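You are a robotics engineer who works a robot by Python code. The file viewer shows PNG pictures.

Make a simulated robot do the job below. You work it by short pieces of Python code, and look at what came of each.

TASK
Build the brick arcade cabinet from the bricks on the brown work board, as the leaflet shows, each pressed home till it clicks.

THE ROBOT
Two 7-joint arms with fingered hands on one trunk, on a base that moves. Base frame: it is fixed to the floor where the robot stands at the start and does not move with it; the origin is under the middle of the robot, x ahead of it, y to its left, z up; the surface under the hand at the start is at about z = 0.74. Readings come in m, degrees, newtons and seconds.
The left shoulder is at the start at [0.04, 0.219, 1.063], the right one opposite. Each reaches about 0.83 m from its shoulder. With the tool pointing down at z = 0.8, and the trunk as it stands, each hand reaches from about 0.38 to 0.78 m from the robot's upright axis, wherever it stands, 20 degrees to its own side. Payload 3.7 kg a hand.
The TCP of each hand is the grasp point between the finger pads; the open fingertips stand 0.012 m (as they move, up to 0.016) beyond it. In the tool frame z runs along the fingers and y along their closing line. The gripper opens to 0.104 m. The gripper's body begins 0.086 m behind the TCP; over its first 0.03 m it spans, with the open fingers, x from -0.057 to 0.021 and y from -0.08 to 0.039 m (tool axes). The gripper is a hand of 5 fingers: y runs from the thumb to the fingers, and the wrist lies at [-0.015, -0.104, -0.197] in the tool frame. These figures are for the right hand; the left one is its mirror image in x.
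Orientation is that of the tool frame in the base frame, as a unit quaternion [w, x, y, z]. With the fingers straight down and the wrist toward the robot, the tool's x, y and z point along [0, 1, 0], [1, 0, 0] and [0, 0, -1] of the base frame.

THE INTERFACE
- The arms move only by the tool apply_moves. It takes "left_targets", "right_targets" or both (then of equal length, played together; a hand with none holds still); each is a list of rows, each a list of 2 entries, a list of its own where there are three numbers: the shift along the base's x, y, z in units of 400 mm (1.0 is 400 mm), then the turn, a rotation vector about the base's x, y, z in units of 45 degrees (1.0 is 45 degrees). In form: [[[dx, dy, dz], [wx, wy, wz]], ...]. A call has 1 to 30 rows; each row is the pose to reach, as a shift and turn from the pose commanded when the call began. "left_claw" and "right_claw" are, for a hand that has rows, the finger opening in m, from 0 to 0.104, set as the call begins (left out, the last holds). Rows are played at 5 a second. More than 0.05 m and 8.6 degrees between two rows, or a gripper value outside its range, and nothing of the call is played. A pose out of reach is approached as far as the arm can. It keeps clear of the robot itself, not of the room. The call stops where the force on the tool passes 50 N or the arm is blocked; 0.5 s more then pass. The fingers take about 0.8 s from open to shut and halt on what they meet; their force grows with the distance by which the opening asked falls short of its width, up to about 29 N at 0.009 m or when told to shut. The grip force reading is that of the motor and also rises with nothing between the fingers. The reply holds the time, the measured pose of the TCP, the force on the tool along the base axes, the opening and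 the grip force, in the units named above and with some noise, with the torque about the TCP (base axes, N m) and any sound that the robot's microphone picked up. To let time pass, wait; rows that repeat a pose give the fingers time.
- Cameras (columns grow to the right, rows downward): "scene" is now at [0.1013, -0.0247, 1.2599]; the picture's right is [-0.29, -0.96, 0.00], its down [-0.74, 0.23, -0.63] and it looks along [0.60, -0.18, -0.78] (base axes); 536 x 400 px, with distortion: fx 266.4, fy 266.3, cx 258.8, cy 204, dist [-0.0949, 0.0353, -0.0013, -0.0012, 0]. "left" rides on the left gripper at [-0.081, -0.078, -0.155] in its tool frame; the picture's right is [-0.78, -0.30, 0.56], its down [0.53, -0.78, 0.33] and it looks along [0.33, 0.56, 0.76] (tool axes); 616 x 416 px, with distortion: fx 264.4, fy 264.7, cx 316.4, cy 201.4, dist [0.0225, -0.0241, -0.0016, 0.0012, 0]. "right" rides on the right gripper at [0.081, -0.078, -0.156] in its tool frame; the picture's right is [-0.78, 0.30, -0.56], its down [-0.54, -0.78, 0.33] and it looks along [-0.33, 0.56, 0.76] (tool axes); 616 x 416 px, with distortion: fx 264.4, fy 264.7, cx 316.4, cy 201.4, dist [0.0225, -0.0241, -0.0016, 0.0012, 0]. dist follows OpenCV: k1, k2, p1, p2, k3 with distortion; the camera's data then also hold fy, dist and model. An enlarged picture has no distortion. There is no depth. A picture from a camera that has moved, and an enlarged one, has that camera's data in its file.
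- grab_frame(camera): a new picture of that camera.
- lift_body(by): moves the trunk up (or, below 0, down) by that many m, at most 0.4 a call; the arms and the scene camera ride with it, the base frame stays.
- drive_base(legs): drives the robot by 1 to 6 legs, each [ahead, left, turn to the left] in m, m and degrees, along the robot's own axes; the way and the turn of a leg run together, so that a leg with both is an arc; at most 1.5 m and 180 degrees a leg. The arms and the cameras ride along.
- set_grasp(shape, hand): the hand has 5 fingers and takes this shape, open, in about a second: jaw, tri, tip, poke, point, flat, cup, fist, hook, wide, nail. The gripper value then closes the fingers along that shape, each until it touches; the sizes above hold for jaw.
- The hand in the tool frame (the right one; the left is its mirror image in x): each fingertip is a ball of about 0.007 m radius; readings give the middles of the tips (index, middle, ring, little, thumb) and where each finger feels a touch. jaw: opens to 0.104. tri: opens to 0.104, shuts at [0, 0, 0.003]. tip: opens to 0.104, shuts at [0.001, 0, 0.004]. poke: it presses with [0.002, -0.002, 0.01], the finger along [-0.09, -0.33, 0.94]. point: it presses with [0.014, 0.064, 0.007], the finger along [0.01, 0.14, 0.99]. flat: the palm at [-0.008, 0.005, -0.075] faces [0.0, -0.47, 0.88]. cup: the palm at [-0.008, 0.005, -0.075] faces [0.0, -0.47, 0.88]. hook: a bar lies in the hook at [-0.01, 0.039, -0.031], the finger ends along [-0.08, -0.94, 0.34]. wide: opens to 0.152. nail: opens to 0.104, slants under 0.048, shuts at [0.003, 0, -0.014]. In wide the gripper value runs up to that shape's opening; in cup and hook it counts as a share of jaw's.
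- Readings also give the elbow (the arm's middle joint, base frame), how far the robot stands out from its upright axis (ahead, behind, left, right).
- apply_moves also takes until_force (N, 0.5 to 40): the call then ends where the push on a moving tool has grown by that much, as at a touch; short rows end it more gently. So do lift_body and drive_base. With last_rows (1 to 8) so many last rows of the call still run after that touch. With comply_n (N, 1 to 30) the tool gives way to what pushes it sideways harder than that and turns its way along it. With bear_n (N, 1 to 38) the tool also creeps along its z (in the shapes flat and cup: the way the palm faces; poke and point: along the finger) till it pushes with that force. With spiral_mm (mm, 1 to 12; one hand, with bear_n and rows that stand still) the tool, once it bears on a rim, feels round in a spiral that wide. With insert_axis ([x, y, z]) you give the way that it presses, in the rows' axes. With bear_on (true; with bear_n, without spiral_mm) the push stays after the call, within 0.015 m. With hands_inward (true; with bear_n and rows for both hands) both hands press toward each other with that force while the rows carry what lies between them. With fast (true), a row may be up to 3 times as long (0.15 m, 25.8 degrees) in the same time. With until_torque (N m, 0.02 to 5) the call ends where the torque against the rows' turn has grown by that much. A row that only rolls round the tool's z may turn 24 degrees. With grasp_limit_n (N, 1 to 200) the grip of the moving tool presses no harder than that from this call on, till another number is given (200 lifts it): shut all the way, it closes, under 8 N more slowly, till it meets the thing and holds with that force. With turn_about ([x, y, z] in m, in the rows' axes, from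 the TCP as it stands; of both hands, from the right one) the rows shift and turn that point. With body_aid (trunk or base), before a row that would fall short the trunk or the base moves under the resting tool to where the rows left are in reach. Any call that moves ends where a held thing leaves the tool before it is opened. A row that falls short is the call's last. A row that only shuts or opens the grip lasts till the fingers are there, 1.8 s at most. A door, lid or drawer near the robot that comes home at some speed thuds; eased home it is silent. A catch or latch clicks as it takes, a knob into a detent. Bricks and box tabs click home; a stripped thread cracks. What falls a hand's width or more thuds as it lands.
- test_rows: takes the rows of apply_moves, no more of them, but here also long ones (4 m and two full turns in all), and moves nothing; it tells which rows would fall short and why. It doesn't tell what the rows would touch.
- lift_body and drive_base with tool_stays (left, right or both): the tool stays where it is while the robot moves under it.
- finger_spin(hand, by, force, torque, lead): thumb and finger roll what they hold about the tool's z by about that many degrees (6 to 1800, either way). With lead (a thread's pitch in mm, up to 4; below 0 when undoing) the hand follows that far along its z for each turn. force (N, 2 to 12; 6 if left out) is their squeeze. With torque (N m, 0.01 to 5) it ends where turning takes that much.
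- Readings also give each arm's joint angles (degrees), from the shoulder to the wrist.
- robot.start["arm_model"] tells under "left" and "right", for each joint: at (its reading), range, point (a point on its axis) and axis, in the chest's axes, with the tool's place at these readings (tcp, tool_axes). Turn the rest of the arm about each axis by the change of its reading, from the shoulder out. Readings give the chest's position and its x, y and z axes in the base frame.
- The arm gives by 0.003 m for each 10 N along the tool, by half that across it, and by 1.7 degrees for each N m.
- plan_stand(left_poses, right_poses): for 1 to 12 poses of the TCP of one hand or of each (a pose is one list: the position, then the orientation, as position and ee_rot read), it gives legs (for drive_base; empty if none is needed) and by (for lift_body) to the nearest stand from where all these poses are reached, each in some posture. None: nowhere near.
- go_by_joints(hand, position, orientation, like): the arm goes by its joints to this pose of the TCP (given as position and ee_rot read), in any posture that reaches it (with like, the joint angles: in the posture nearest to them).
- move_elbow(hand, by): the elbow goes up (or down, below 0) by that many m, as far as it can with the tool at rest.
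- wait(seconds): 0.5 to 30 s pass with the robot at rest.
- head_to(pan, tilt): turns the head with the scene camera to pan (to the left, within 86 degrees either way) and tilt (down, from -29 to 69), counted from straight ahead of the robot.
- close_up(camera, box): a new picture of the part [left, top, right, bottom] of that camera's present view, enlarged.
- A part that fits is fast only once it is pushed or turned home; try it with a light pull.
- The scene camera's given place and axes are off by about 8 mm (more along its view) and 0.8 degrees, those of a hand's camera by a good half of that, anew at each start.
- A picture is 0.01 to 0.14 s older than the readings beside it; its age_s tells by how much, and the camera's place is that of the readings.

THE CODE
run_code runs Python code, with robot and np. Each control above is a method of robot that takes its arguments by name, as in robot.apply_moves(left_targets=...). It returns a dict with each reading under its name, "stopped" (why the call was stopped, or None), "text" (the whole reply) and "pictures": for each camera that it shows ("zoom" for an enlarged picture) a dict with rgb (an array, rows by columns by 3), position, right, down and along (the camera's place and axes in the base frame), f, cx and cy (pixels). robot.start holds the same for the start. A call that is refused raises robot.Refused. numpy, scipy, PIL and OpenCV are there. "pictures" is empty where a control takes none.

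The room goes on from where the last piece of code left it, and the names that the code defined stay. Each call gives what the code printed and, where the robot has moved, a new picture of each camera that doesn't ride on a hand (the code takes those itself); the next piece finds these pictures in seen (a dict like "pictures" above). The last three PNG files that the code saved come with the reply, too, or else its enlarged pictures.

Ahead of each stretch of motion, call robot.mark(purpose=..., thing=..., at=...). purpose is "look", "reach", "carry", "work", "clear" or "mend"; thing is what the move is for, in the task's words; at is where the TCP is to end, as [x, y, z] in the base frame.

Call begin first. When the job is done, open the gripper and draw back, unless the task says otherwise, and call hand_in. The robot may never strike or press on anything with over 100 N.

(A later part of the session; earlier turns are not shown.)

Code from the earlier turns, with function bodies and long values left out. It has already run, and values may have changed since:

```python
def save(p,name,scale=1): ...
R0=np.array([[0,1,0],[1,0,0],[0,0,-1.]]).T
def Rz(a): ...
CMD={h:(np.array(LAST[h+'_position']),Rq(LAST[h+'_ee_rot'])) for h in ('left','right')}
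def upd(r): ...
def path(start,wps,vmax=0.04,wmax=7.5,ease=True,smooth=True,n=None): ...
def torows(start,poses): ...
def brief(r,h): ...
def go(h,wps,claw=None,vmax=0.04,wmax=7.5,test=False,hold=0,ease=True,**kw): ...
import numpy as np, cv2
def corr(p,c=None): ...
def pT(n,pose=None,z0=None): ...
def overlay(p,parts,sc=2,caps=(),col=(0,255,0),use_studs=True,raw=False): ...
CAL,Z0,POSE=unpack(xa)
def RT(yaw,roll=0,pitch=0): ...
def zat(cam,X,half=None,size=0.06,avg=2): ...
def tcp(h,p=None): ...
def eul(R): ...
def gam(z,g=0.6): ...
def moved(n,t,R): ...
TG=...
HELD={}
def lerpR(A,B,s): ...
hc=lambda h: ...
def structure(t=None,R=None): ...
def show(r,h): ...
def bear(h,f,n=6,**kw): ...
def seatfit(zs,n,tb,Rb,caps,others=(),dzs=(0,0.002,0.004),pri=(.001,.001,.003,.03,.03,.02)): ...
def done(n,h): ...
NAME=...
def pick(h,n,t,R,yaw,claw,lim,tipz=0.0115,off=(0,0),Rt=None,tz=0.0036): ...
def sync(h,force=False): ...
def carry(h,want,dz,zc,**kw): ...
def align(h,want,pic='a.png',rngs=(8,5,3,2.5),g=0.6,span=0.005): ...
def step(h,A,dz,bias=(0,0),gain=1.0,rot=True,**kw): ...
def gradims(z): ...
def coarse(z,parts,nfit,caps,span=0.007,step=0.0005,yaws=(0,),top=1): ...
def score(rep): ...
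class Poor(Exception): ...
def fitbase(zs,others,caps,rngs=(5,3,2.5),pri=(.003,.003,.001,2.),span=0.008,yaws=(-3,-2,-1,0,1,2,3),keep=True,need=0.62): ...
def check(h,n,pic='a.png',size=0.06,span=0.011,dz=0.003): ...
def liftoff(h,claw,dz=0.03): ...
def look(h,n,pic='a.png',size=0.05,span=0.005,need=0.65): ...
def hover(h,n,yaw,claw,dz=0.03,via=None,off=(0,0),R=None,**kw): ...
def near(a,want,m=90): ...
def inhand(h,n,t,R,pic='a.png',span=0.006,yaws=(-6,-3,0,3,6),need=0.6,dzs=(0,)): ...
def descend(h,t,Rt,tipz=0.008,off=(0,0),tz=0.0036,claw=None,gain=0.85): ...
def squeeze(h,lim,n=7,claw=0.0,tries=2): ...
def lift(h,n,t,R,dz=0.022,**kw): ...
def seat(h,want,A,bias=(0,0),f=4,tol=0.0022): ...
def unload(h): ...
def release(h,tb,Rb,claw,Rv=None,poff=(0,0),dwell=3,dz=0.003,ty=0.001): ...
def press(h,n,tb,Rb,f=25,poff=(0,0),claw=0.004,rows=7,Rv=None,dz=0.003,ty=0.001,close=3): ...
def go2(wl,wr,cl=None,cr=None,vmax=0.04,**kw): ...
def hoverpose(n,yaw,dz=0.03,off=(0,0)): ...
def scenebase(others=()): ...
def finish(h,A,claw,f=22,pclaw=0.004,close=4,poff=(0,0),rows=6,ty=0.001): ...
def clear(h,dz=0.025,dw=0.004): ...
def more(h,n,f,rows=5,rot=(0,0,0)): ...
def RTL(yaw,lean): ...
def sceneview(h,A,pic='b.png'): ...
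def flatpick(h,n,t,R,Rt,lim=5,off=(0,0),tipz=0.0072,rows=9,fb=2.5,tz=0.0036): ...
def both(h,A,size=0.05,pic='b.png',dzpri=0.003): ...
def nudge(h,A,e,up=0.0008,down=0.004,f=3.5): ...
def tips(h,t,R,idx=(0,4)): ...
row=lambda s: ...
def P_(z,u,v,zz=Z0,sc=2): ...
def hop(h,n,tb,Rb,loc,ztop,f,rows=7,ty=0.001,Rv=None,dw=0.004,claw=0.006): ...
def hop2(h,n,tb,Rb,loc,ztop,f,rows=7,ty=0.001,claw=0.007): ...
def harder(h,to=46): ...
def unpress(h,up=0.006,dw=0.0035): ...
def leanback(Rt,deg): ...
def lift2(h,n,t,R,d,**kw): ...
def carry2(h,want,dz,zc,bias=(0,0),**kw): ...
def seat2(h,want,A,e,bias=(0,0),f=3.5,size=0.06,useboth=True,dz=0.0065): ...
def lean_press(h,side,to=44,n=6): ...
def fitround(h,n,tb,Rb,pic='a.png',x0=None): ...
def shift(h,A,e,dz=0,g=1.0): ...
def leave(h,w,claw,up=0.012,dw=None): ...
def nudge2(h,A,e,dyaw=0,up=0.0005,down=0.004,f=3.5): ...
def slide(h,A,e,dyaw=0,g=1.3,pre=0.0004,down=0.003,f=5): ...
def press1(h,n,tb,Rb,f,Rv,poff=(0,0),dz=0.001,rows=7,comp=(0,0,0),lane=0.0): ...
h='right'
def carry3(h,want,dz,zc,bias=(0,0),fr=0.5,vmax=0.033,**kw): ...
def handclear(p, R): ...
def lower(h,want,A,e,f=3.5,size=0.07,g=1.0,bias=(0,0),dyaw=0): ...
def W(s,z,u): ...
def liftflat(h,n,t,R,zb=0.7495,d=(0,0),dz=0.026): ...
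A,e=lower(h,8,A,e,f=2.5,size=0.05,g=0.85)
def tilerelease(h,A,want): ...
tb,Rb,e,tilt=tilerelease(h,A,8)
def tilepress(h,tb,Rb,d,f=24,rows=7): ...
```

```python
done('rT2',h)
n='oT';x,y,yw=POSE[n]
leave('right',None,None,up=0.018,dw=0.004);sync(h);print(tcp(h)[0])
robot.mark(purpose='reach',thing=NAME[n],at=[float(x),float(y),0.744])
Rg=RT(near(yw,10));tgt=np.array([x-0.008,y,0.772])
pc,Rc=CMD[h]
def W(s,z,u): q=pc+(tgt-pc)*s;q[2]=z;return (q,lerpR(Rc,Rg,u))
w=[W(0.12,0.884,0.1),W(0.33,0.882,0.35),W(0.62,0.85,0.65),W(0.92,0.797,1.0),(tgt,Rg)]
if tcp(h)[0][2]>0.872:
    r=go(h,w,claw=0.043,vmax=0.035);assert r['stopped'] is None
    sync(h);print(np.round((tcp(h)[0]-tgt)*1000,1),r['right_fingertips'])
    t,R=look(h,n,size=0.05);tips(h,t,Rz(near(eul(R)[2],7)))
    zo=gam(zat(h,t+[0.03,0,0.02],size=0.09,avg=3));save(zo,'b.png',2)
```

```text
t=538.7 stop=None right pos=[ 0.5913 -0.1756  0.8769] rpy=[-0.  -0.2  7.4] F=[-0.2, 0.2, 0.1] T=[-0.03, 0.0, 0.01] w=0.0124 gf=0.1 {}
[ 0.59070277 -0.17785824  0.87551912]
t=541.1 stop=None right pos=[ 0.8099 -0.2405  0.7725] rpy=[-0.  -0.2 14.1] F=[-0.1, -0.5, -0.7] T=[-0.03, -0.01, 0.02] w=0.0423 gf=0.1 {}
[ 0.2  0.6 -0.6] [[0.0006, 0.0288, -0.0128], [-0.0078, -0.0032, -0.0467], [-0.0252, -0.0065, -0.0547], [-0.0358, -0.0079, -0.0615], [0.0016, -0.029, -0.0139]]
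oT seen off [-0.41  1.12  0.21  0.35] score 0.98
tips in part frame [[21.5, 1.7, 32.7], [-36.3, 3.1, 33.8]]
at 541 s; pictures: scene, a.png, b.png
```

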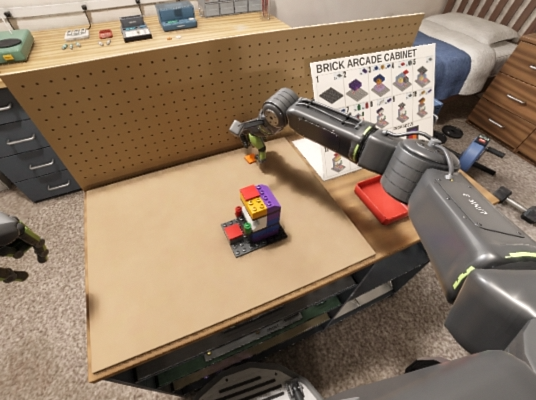

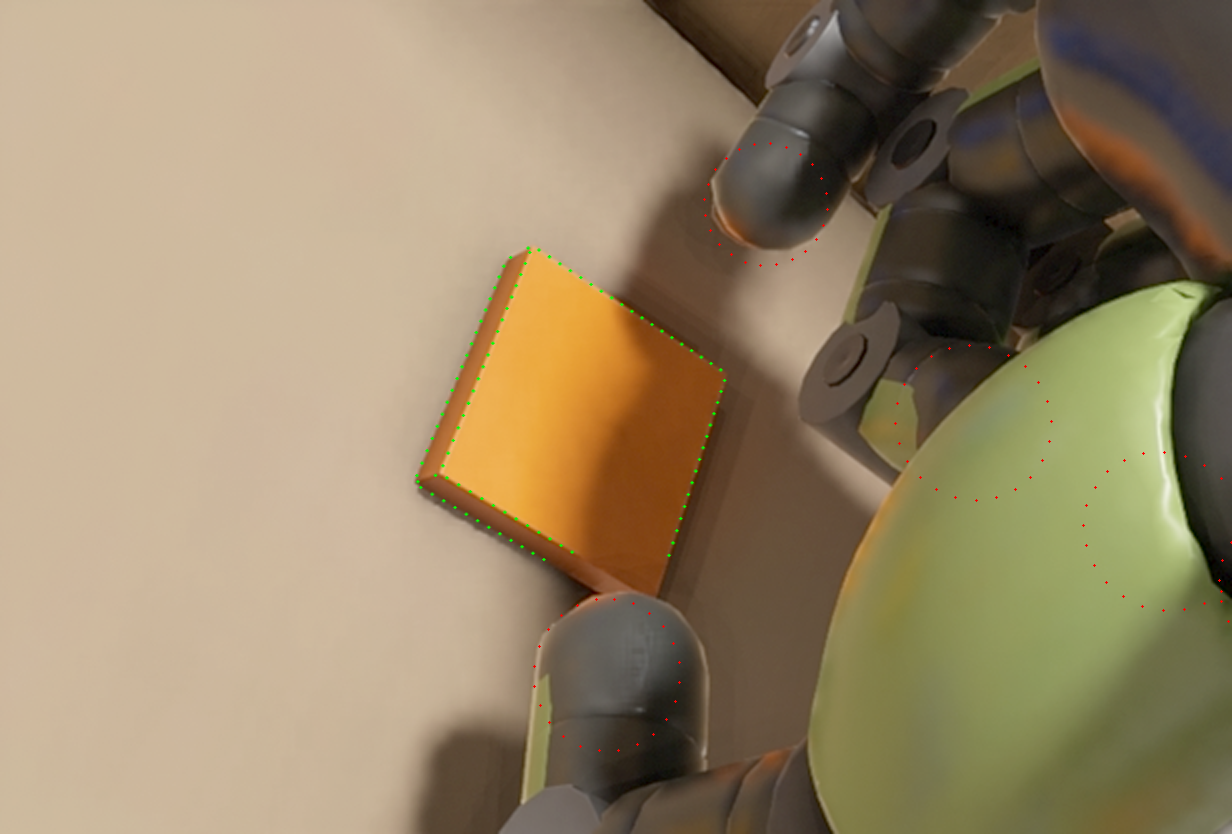

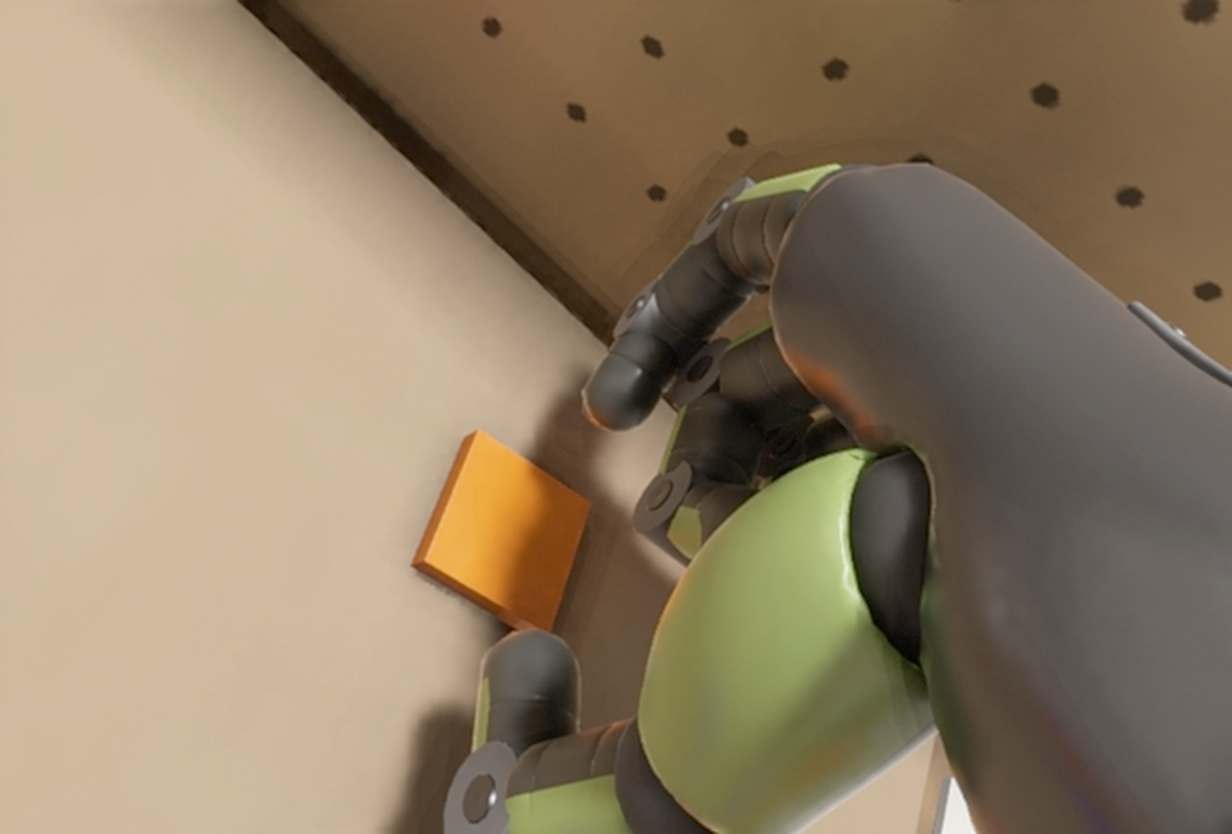

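```python
p,Rm=tcp(h);q=corr(zo)
def ray(z,u,v,sc=2):
    q=corr(z);d=np.array(q['along'])+np.array(q['right'])*((u+0.5)/sc-0.5-q['cx'])/q['f']+np.array(q['down'])*((v+0.5)/sc-0.5-q['cy'])/q['f'];return np.array(q['position']),d
for u,v in [(722,208),(636,308),(745,180)]:
    o,d=ray(zo,u,v);o_=Rm.T@(o-p);d_=Rm.T@d;s=(0.012-o_[0])/d_[0];print(np.round(o_+d_*s,4))
print(P_(zo,275,2,Z0-0.011),P_(zo,598,308,Z0-0.011),P_(zo,240,2),P_(zo,600,340));print(t)
```

```text
[ 0.012   0.0533 -0.0476]
[ 0.012   0.0379 -0.0292]
[ 0.012   0.0577 -0.0522]
[ 0.88223965 -0.12091025  0.74034172] [ 0.8934582  -0.23004026  0.74034172] [ 0.86459086 -0.12025495  0.75134172] [ 0.87596972 -0.23239321  0.75134172]
[ 0.8158939  -0.23970896  0.75154906]
at 541 s; pictures: none, as the robot has not moved
```

```python
moved(n,t,R);Rg=RT(near(eul(R)[2],10))
r=descend(h,t,Rg,tipz=0.0068,off=(0.0003,0.0002),tz=-0.0136);tips(h,t,Rg@R0.T)
r=bear(h,3,3);tips(h,t,Rg@R0.T)
r=bear(h,3,6,grasp_limit_n=5,right_claw=0.0);tips(h,t,Rg@R0.T)
CMD[h]=(np.r_[CMD[h][0][:2],tcp(h)[0][2]-0.0005*r[h+'_force'][2]],CMD[h][1])
T=r.get('right_touch');good=T and T[0] and T[4] and r['right_gripper_force']>3.5 and 0.023<r['right_grip_width']<0.031
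print(good)
if good:
    res=liftflat(h,n,t,R,d=(-0.012,0.002))
    zs,st=scenebase();save(overlay(zs,st,2),'b.png')
else: save(gam(zat(h,t,size=0.04,avg=2)),'a.png',2)
```

```text
t=542.3 stop=None right pos=[ 0.8168 -0.2387  0.7444] rpy=[ 0.1  0.1 14.5] F=[0.4, -0.8, -0.2] T=[0.03, -0.04, -0.01] w=0.0423 gf=0.0 {}
err [-0.3 -1.3 -1.7]
tips in part frame [[28.4, -0.3, 4.3], [-29.4, 0.8, 5.5]]
t=543.2 stop=None right pos=[ 0.8171 -0.2378  0.7419] rpy=[-0.  -0.2 14.4] F=[0.5, -0.1, 2.1] T=[0.06, -0.08, -0.01] w=0.0429 gf=0.0 {'right_touch': [[0.0057, 0.0266, -0.0063], None, None, None, None]}
['right_mean force: [0.36, -0.01, 1.48]', 'right_fingertips: [[0.0005, 0.0297, -0.0136], [-0.0078, -0.0032, -0.0467], [-0.0252, -0.0065, -0.0547], [-0.0358, -0.0079, -0.0615], [0.0002, -0.0292, -0.0146]]', 'right_touch: [[0.0057, 0.0266, -0.0063], -, -, -, -]']
tips in part frame [[29.7, 0.3, 4.6], [-29.2, 0.0, 5.5]]
t=545.4 stop=None right pos=[ 0.8169 -0.2383  0.7415] rpy=[ 0.   0.  14.5] F=[-0.1, -0.6, 3.4] T=[0.03, 0.0, 0.0] w=0.0266 gf=5.5 {'right_touch': [[0.0009, 0.0112, -0.01], None, None, None, [0.0009, -0.0191, -0.0106]]}
['right_mean force: [-0.32, -0.45, 3.56]', 'right_fingertips: [[0.0035, 0.0162, -0.0142], [-0.0074, -0.0046, -0.054], [-0.0245, -0.0068, -0.0622], [-0.0364, -0.0081, -0.0679], [0.0019, -0.0263, -0.0155]]', 'right_touch: [[0.0009, 0.0112, -0.01], -, -, -, [0.0009, -0.0191, -0.0106]]']
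tips in part frame [[15.9, 2.9, 4.7], [-26.6, 1.3, 6.1]]
True
t=546.6 stop=None right pos=[ 0.8032 -0.2365  0.7686] rpy=[-0.1 -0.1 14.4] F=[-0.2, 1.3, 0.1] T=[-0.01, 0.01, -0.02] w=0.0261 gf=4.7 {'right_touch': [[0.0006, 0.0109, -0.0101], None, None, None, [0.0004, -0.0196, -0.0099]]}
['right_fingertips: [[0.0034, 0.0147, -0.0129], [-0.0078, -0.0034, -0.0576], [-0.0253, -0.0061, -0.0641], [-0.0367, -0.0064, -0.0686], [0.0019, -0.0263, -0.0155]]', 'right_touch: [[0.0006, 0.0109, -0.0101], -, -, -, [0.0004, -0.0196, -0.0099]]']
score 0.9
in hand oT [-1.3 -4.1 -7.9] [  1.06  -2.49 -87.71]
base offset [0.06 0.48 0.12 0.06] score 0.91
base now [  0.5737  -0.1744 -82.49  ]
at 547 s; pictures: scene, a.png, b.png
```

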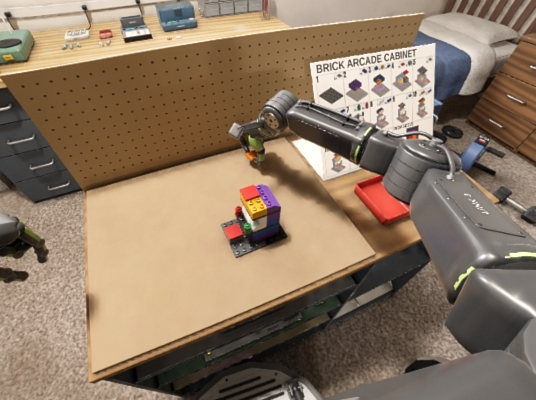

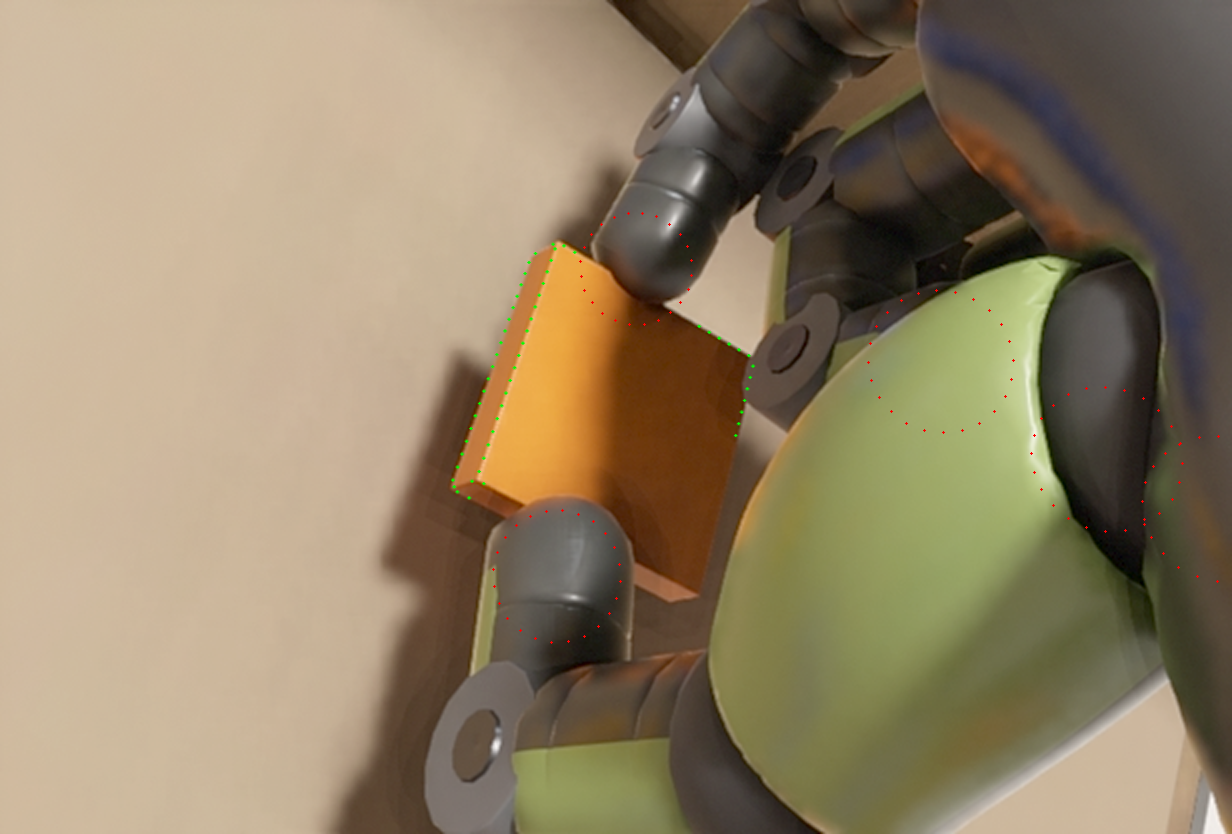

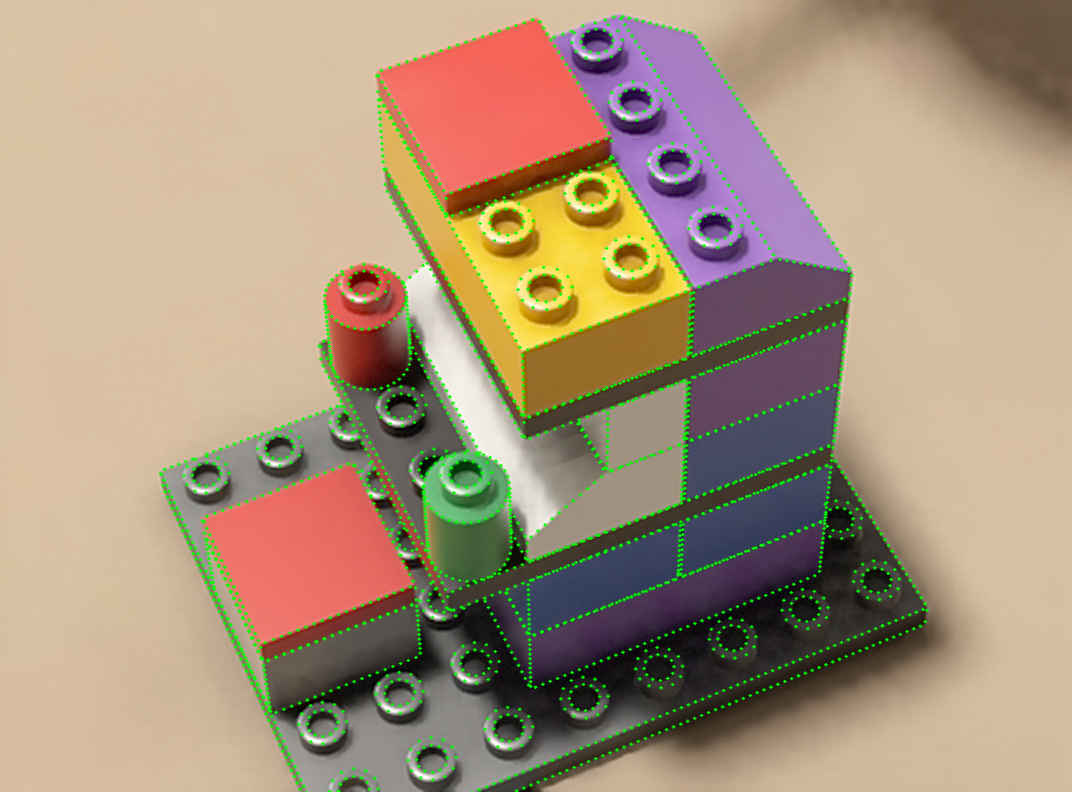

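```python
carry3(h,97,0.013,0.885,fr=0.5,vmax=0.028,bias=(0,-0.001))
A=align(h,97);e=both(h,A,size=0.05)
```

```text
hand yaw [ 2.44  1.16 95.22]
t=549.9 stop=None right pos=[ 0.5566 -0.1721  0.8743] rpy=[ 2.7  1.  95.1] F=[0.1, 0.1, -0.4] T=[0.01, 0.0, -0.04] w=0.026 gf=4.8 {'right_touch': [[0.0001, 0.0117, -0.0096], None, None, None, [-0.0026, -0.0201, -0.0075]]}
err [-0.  -0.   2.7]
fit: [(0, 62, 0.86, 0.47)]
in hand oT [-0.8 -4.1 -7.8] [  1.61  -3.85 -88.11]
base offset [-1.53 -0.62  1.11 -0.01] score 0.84
base now [  0.5722  -0.175  -82.5   ]
part off seat (plate axes, mm) [-0.33  0.09 14.57] turn [ 0.92 -1.01 -0.59] sd [0.66 0.88 1.55] [1.55 1.84 0.83]
base offset [1.49 0.68 0.5  0.06] score 0.9
both: off seat [ 0.3   0.44 14.92] turn [ 1.89 -3.57 89.79] sd [0.21 0.27 0.37] score 0.95
at 550 s; pictures: scene, a.png, b.png
```

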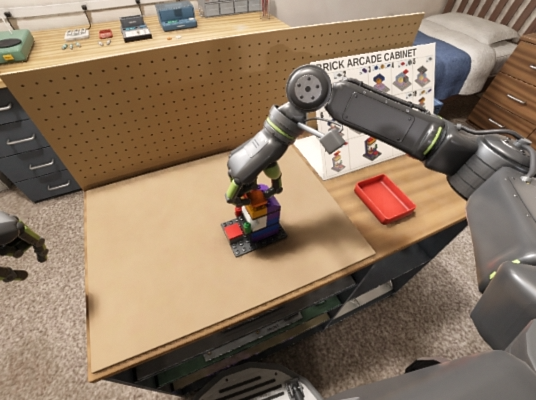

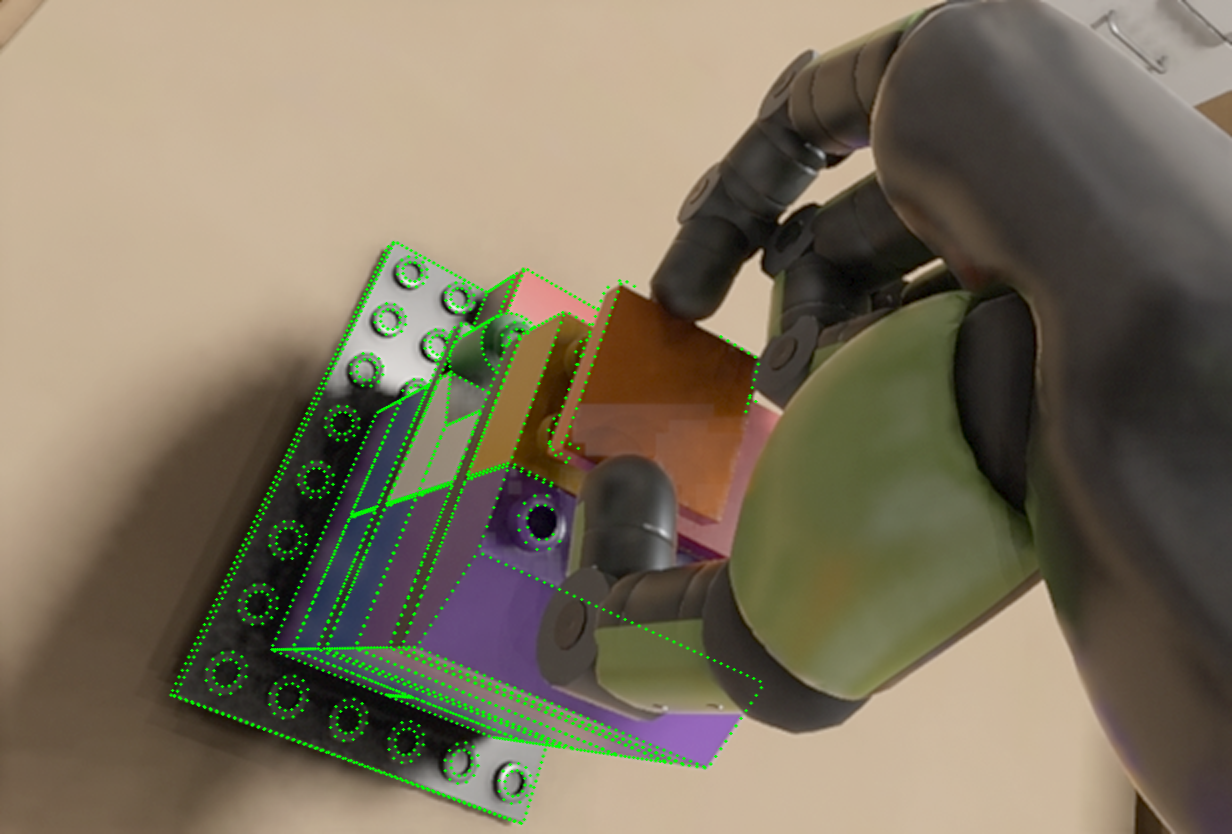

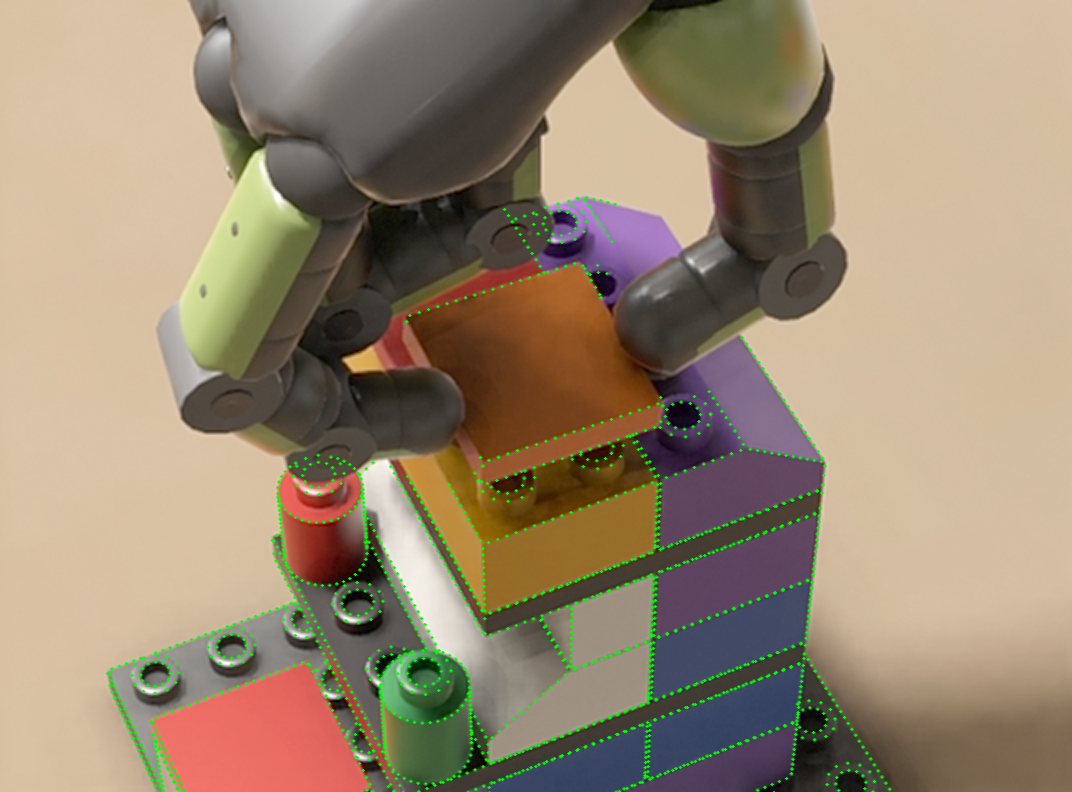

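```python
shift(h,A,e-np.array([0,-0.0006,0]),dz=-0.0055,g=0.9)
A=align(h,97);e=both(h,A,size=0.05)
if abs(e[0])<0.0022 and -0.0028<e[1]<0.0015:
    A,e=lower(h,97,A,e,f=2.5,size=0.05,g=0.85,bias=(0,-0.0004),dyaw=0.2)
```

```text
t=550.7 stop=None right pos=[ 0.5536 -0.172   0.8682] rpy=[ 2.7  1.  95.1] F=[0.1, 0.2, -0.2] T=[-0.03, -0.02, 0.0] w=0.026 gf=4.9 {'right_touch': [[0.0, 0.0108, -0.0095], None, None, None, [-0.0017, -0.0197, -0.0062]]}
fit: [(0, 62, 0.5, 0.79)]
in hand oT [-1.1 -4.5 -7.8] [  2.58  -5.15 -87.48]
base offset [-0.28  0.75 -0.22 -0.06] score 0.85
base now [  0.5719  -0.1743 -82.56  ]
part off seat (plate axes, mm) [-0.91 -1.46  9.43] turn [ 2.06 -2.17  0.09] sd [0.6  0.82 1.37] [1.7  1.38 0.81]
base offset [1.53 0.04 0.47 0.11] score 0.9
both: off seat [-0.75 -1.29  9.73] turn [ 2.25 -3.82 89.96] sd [0.2  0.27 0.36] score 0.94
t=552.2 stop=stopped in row 5 (right hand): the force on the tool changed by as much as was asked; the commanded pose now lies on the row's line, as far along as the tool got right pos=[ 0.5543 -0.1732  0.8629] rpy=[ 2.7  1.  95.1] F=[1.1, -0.3, 0.5] T=[-0.02, 0.03, -0.03] w=0.0261 gf=5.6 {'right_touch': [[-0.0002, 0.0112, -0.0087], None, None, None, [-0.0012, -0.0201, -0.0085]]}
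fit: [(0, 59, 0.21, 0.92)]
in hand oT [-1.4 -4.5 -7.9] [  2.89  -4.26 -87.55]
base offset [ 0.7  -0.74  0.74  0.18] score 0.84
base now [  0.5726  -0.175  -82.38  ]
part off seat (plate axes, mm) [0.09 0.01 3.35] turn [ 2.3  -1.23 -0.1 ] sd [0.56 0.8  1.41] [1.46 1.37 0.7 ]
base offset [0.77 0.54 0.54 0.02] score 0.89
both: off seat [ 0.17 -0.07  3.57] turn [ 2.13 -1.37 89.89] sd [0.2  0.27 0.36] score 0.95
at 552 s; pictures: scene, a.png, b.png
```

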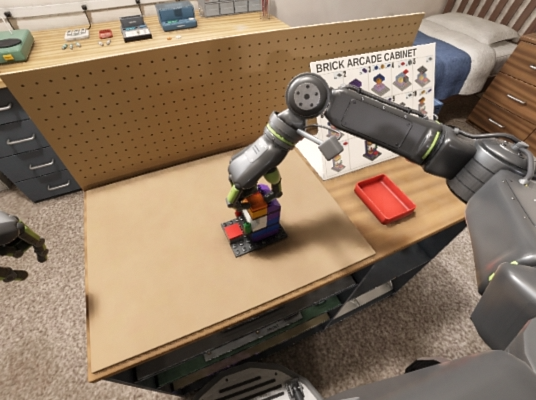

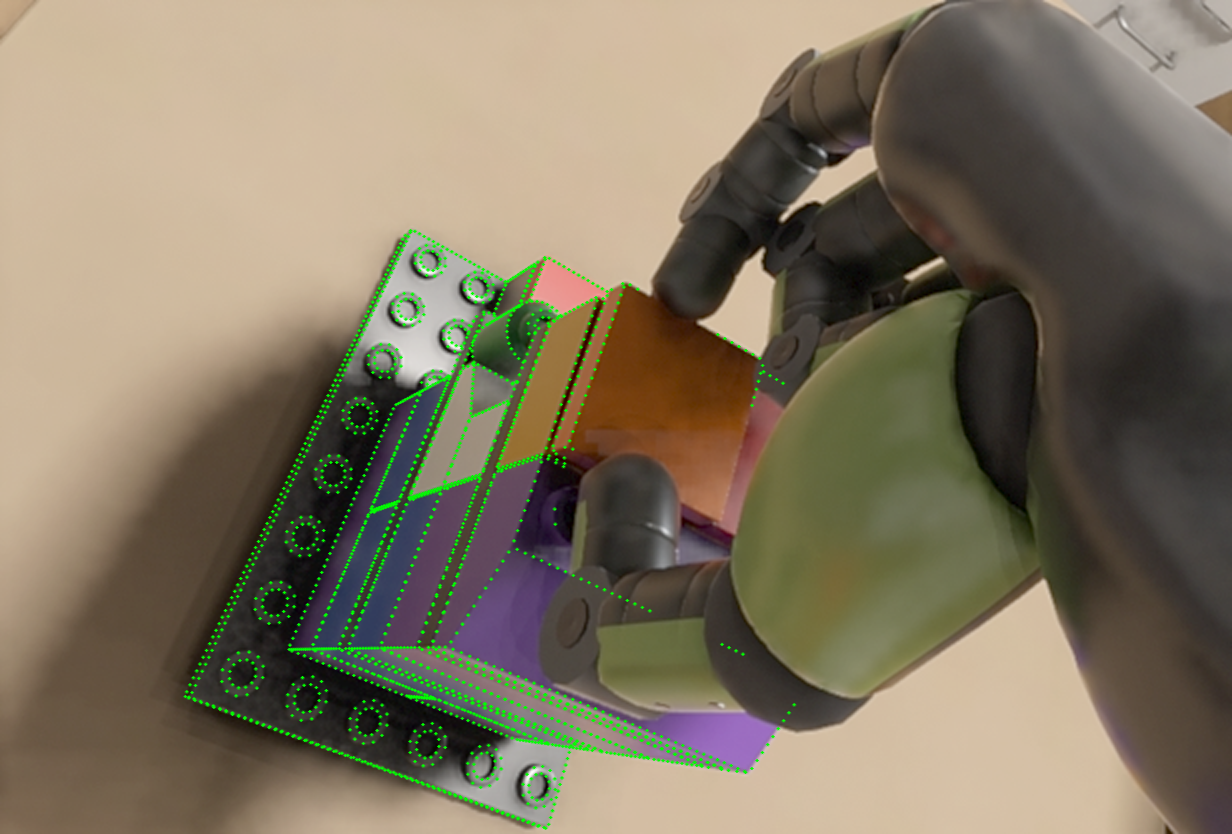

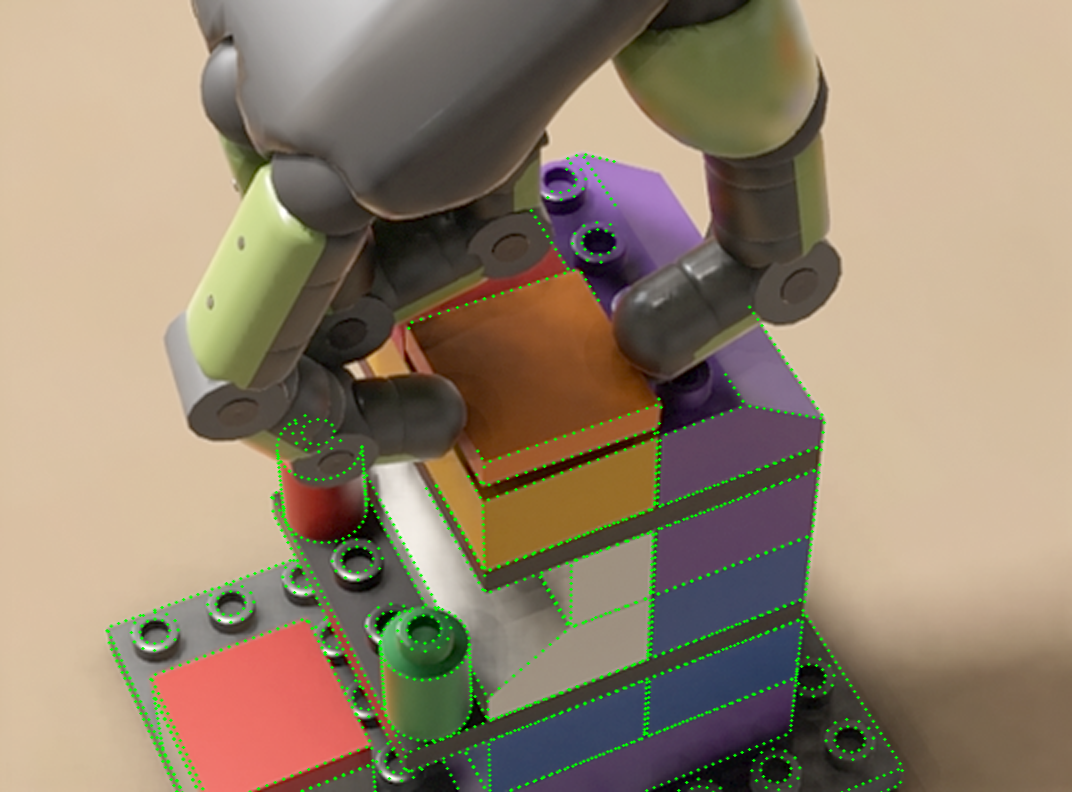

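```python
tb,Rb=A['tb'],A['Rb'];sync(h);p,Rm=tcp(h);pc,Rc=CMD[h];Rv=RT(near(eul(Rb)[2],97))
top_=tb+Rb@TG[n][0]-Rv[:,0]*0.003-Rv[:,1]*0.0005;top_[2]=p[2]+0.0108;top_[:2]+=(pc-p)[:2]*0.5
sag=float(np.clip(p[2]-pc[2],0,0.004))
poses=[(pc+[0,0,(sag+0.0004)*s],Rc) for s in (0.6,1.0)]+[(np.r_[(pc+(top_-pc)*0.45)[:2],p[2]+0.003],Rc),(np.r_[(pc+(top_-pc)*0.8)[:2],p[2]+0.008],lerpR(Rc,Rv,0.6)),(top_,Rv)]
r=upd(robot.apply_moves(right_targets=torows(CMD[h],poses),right_claw=0.045,grasp_limit_n=200));brief(r,h)
if r['stopped']: sync(h,True)
else: CMD[h]=poses[-1]
tb,Rb,t,R=check(h,n,dz=0.003,pic='b.png');e=Rb.T@(t-(tb+Rb@TG[n][0]));tilt=np.degrees(np.arccos(R[2,2]));print(e,tilt)
tips(h,tb+Rb@TG[n][0],Rb);print(r['right_fingertips'])
save(gam(zat('scene',tb+Rb@TG[n][0],size=0.045,avg=3)),'a.png',2)
```

```text
t=554.3 stop=None right pos=[ 0.5603 -0.1769  0.8742] rpy=[-0.3  0.  98. ] F=[0.4, -0.6, 0.3] T=[-0.01, -0.04, -0.03] w=0.0444 gf=0.1 {}
base offset [ 0.31 -0.85  0.45  0.06] score 0.85
base now [  0.5729  -0.1758 -82.32  ]
base offset [ 0.02  0.02  0.38 -0.01] score 0.86
base now [  0.5729  -0.1758 -82.33  ]
oT off seat mm [ 0.13 -0.08  3.38] turn [ 1.24  1.39 -0.11] score 0.95 sd z 0.95
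[ 1.29915561e-04 -8.06803088e-05  3.37525524e-03] 1.8616288648286743
tips in part frame [[-29.6, 1.1, 19.5], [31.8, 1.8, 21.2]]
[[0.0009, 0.0295, -0.0135], [-0.0079, -0.0041, -0.0484], [-0.0254, -0.0062, -0.056], [-0.0361, -0.008, -0.0627], [0.0006, -0.0319, -0.0151]]
at 554 s; pictures: scene, b.png, a.png
```

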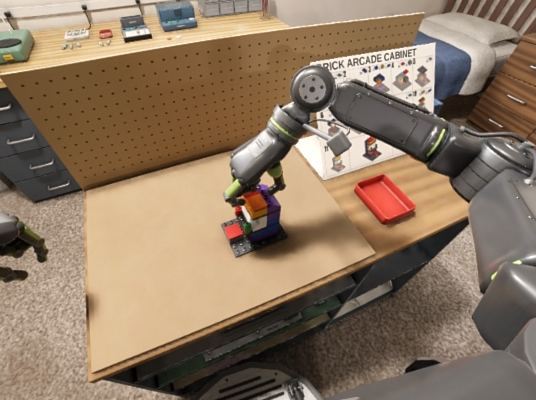

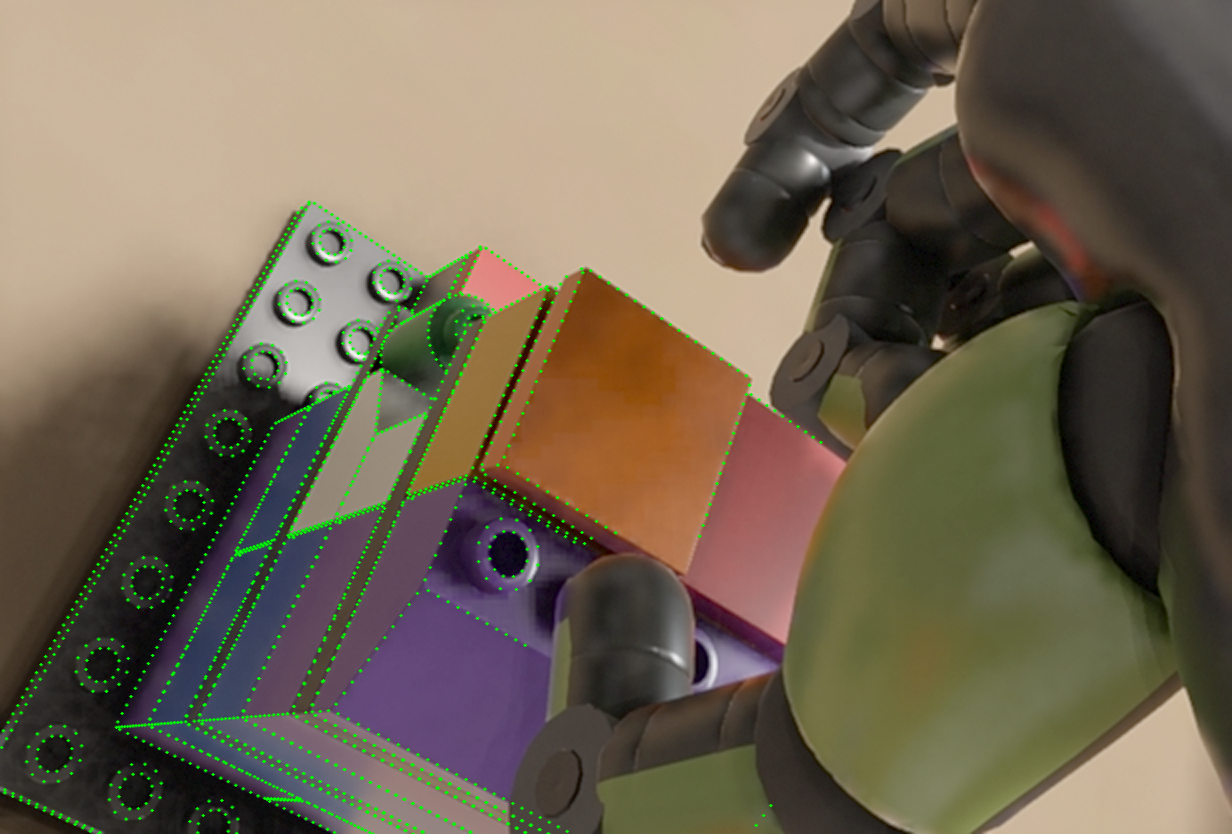

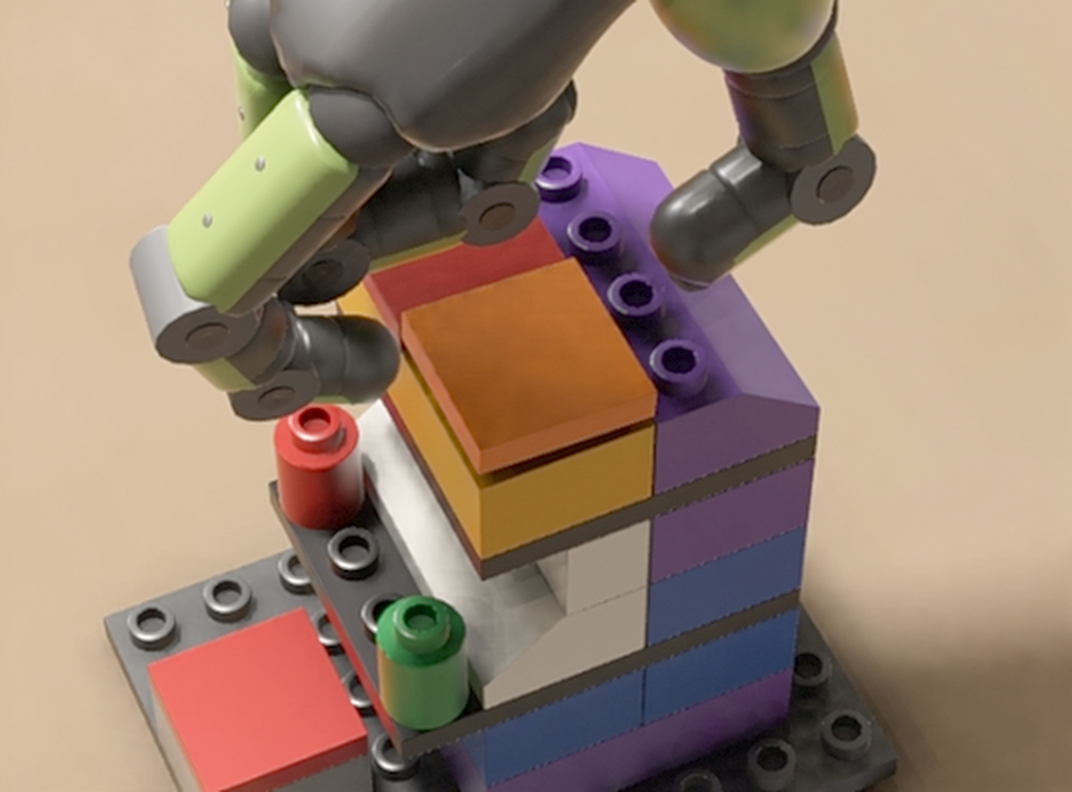

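```python
r=tilepress(h,tb,Rb,[0.0004,0.0006,0.0012],f=25)
```

```text
t=555.6 stop=None right pos=[ 0.5609 -0.1772  0.8745] rpy=[-0.2  0.1 97.9] F=[0.1, 0.8, -0.2] T=[0.0, 0.0, -0.01] w=0.0131 gf=0.0 {}
tips in part frame [[-11.7, 0.1, 21.2], [16.9, 1.4, 21.7]]
t=557.6 stop=None right pos=[ 0.5608 -0.1749  0.8595] rpy=[-0.6 -0.4 97.7] F=[0.8, -0.1, 22.9] T=[-0.01, 0.16, -0.03] w=0.0065 gf=8.5 {'right_touch': [[0.0079, 0.0048, -0.0125], None, None, None, [0.0022, -0.0058, -0.0128]], 'heard': 'click'}
['right_mean force: [0.18, 0.51, 12.81]', 'right_fingertips: [[0.0049, 0.0059, -0.0173], [-0.0078, -0.003, -0.0584], [-0.0253, -0.0052, -0.0647], [-0.0368, -0.006, -0.0698], [0.003, -0.007, -0.019]]', 'right_touch: [[0.0079, 0.0048, -0.0125], -, -, -, [0.0022, -0.0058, -0.0128]]', 'heard: click']
HEARD: click
base offset [ 0.7   0.66  0.74 -0.02] score 0.82
base now [  0.5736  -0.1752 -82.35  ]
base offset [-0.03 -0.04  0.88 -0.01] score 0.81
base now [  0.5736  -0.1752 -82.36  ]
oT off seat mm [ 0.01  0.05 -0.32] turn [ 0.36 -0.25 -0.05] score 0.76 sd z 1.09
tips in part frame [[-6.4, -1.3, 9.6], [6.5, 0.6, 11.2]]
at 558 s; pictures: scene, a.png, b.png
```

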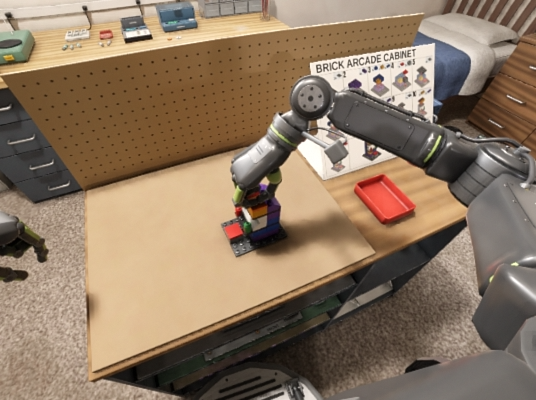

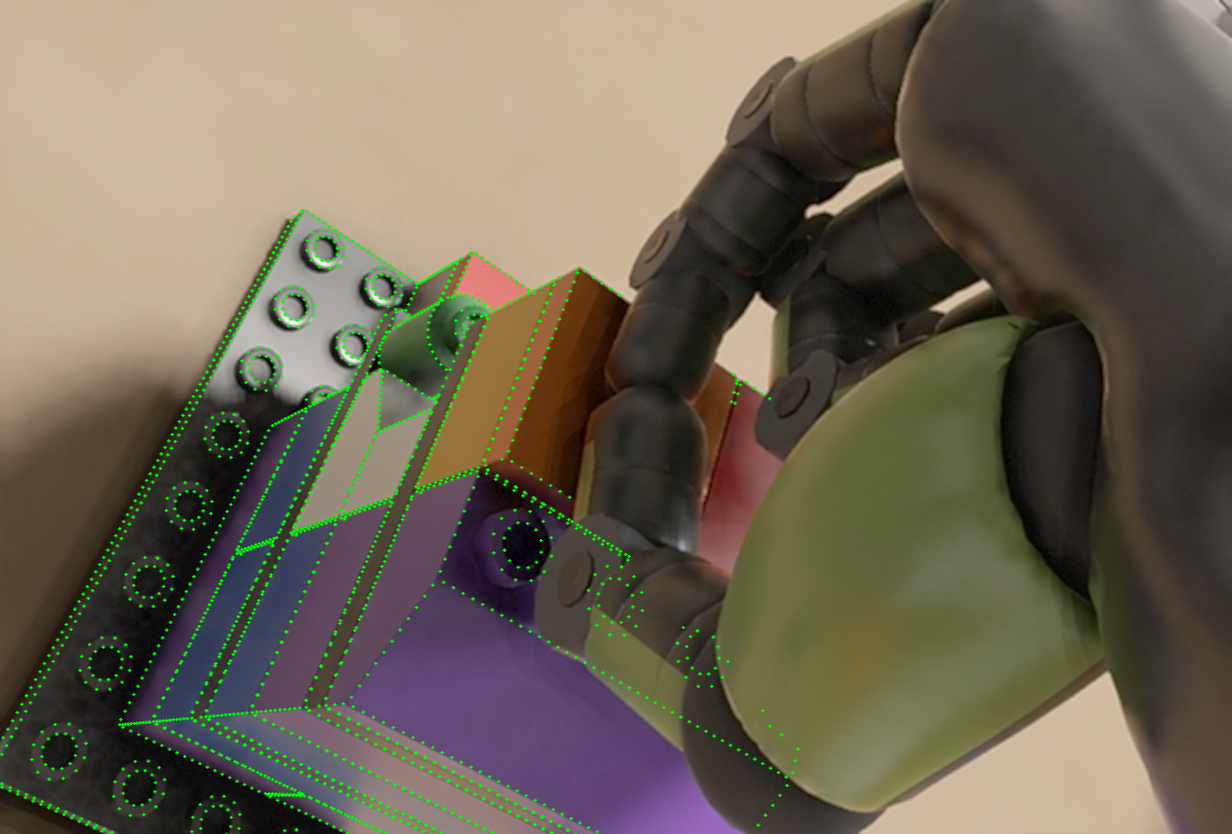

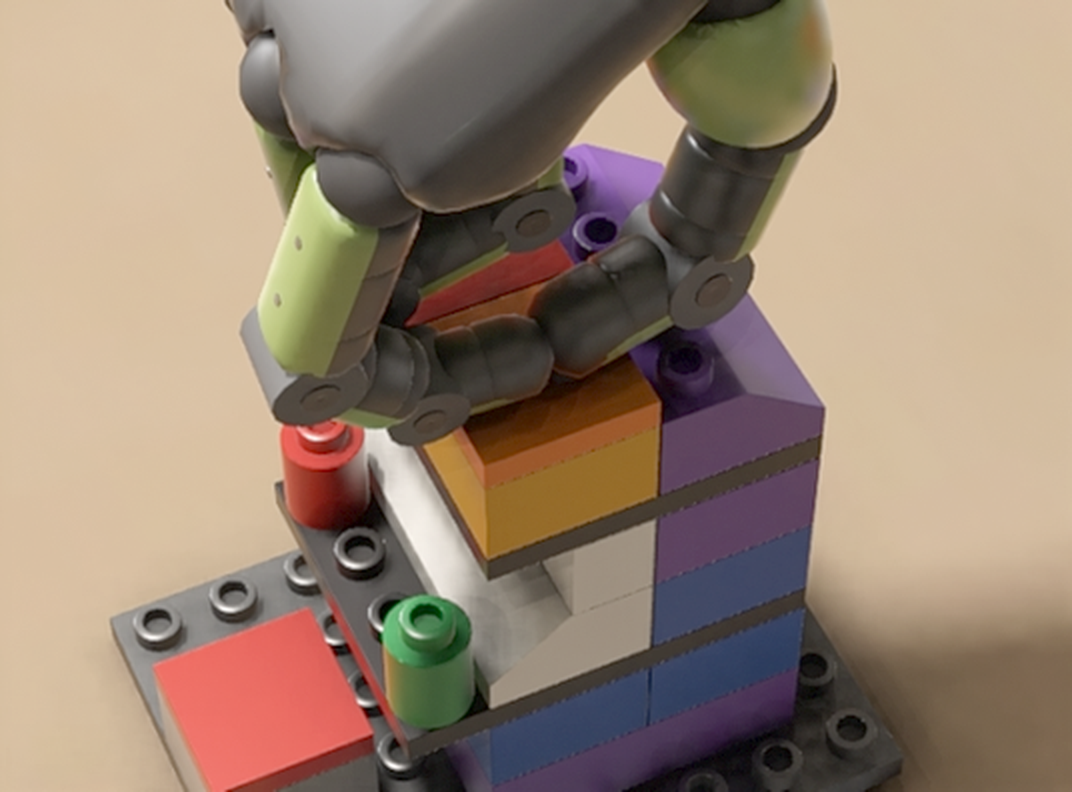

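```python
done('oT',h)
leave('right',None,None,up=0.028,dw=0.004);sync(h)
pc,Rc=CMD[h];print(tcp(h)[0])
end=np.array([0.44,-0.41,0.92]);Re=RT(80)
w=[(pc+[-0.008,-0.012,0.032],Rc),(pc+(end-pc)*0.5+[0,0,0.022],lerpR(Rc,Re,0.5)),(end,Re)]
poses=path(CMD[h],w,0.04);rows=torows(CMD[h],poses)
tr=robot.test_rows(right_targets=rows);print(tr['text'])
if tr['text'].startswith('every row') and tcp(h)[0][2]>0.88:
    robot.mark(purpose='clear',thing='brick arcade cabinet',at=[float(a) for a in end])
    r=upd(robot.apply_moves(right_targets=rows,left_targets=[[[0,0,0],[0,0,0]]]*len(rows),right_claw=0.104,left_claw=0.104));brief(r,'right');brief(r,'left');CMD[h]=poses[-1]
    zs,st=scenebase();tb,Rb=pT('base')
    zf=gam(zat('scene',tb+[0,0,0.055],size=0.095,avg=4),0.7);save(zf,'a.png',2)
    z=robot.close_up(camera='scene',box=[352,122,436,184])['pictures']['zoom'];save(z,'b.png',2)
```

```text
t=558.8 stop=None right pos=[ 0.5602 -0.1782  0.885 ] rpy=[-0.2  0.1 97.8] F=[-0.2, -0.4, -0.1] T=[0.05, 0.0, 0.01] w=0.0121 gf=0.1 {}
[ 0.56054749 -0.17848813  0.88479751]
every row is in reach
right fingertips at the last pose, as now bent (base frame): [[0.439, -0.397, 0.931], [0.448, -0.416, 0.965], [0.463, -0.422, 0.974], [0.473, -0.424, 0.98], [0.434, -0.423, 0.933]]
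t=561.6 stop=None right pos=[ 0.4404 -0.4116  0.918 ] rpy=[ 0.   0.  80.5] F=[0.2, -0.1, -0.5] T=[0.0, 0.0, 0.03] w=0.0947 gf=0.0 {}
t=561.6 stop=None left pos=[0.5274 0.2184 0.8844] rpy=[  0.1  -0.  -45.1] F=[-1.2, 0.1, -0.6] T=[0.01, 0.02, -0.01] w=0.1036 gf=0.2 {}
base offset [ 0.08  0.58  0.06 -0.01] score 0.92
base now [  0.5737  -0.1746 -82.37  ]
at 564 s; pictures: scene, a.png, b.png
```

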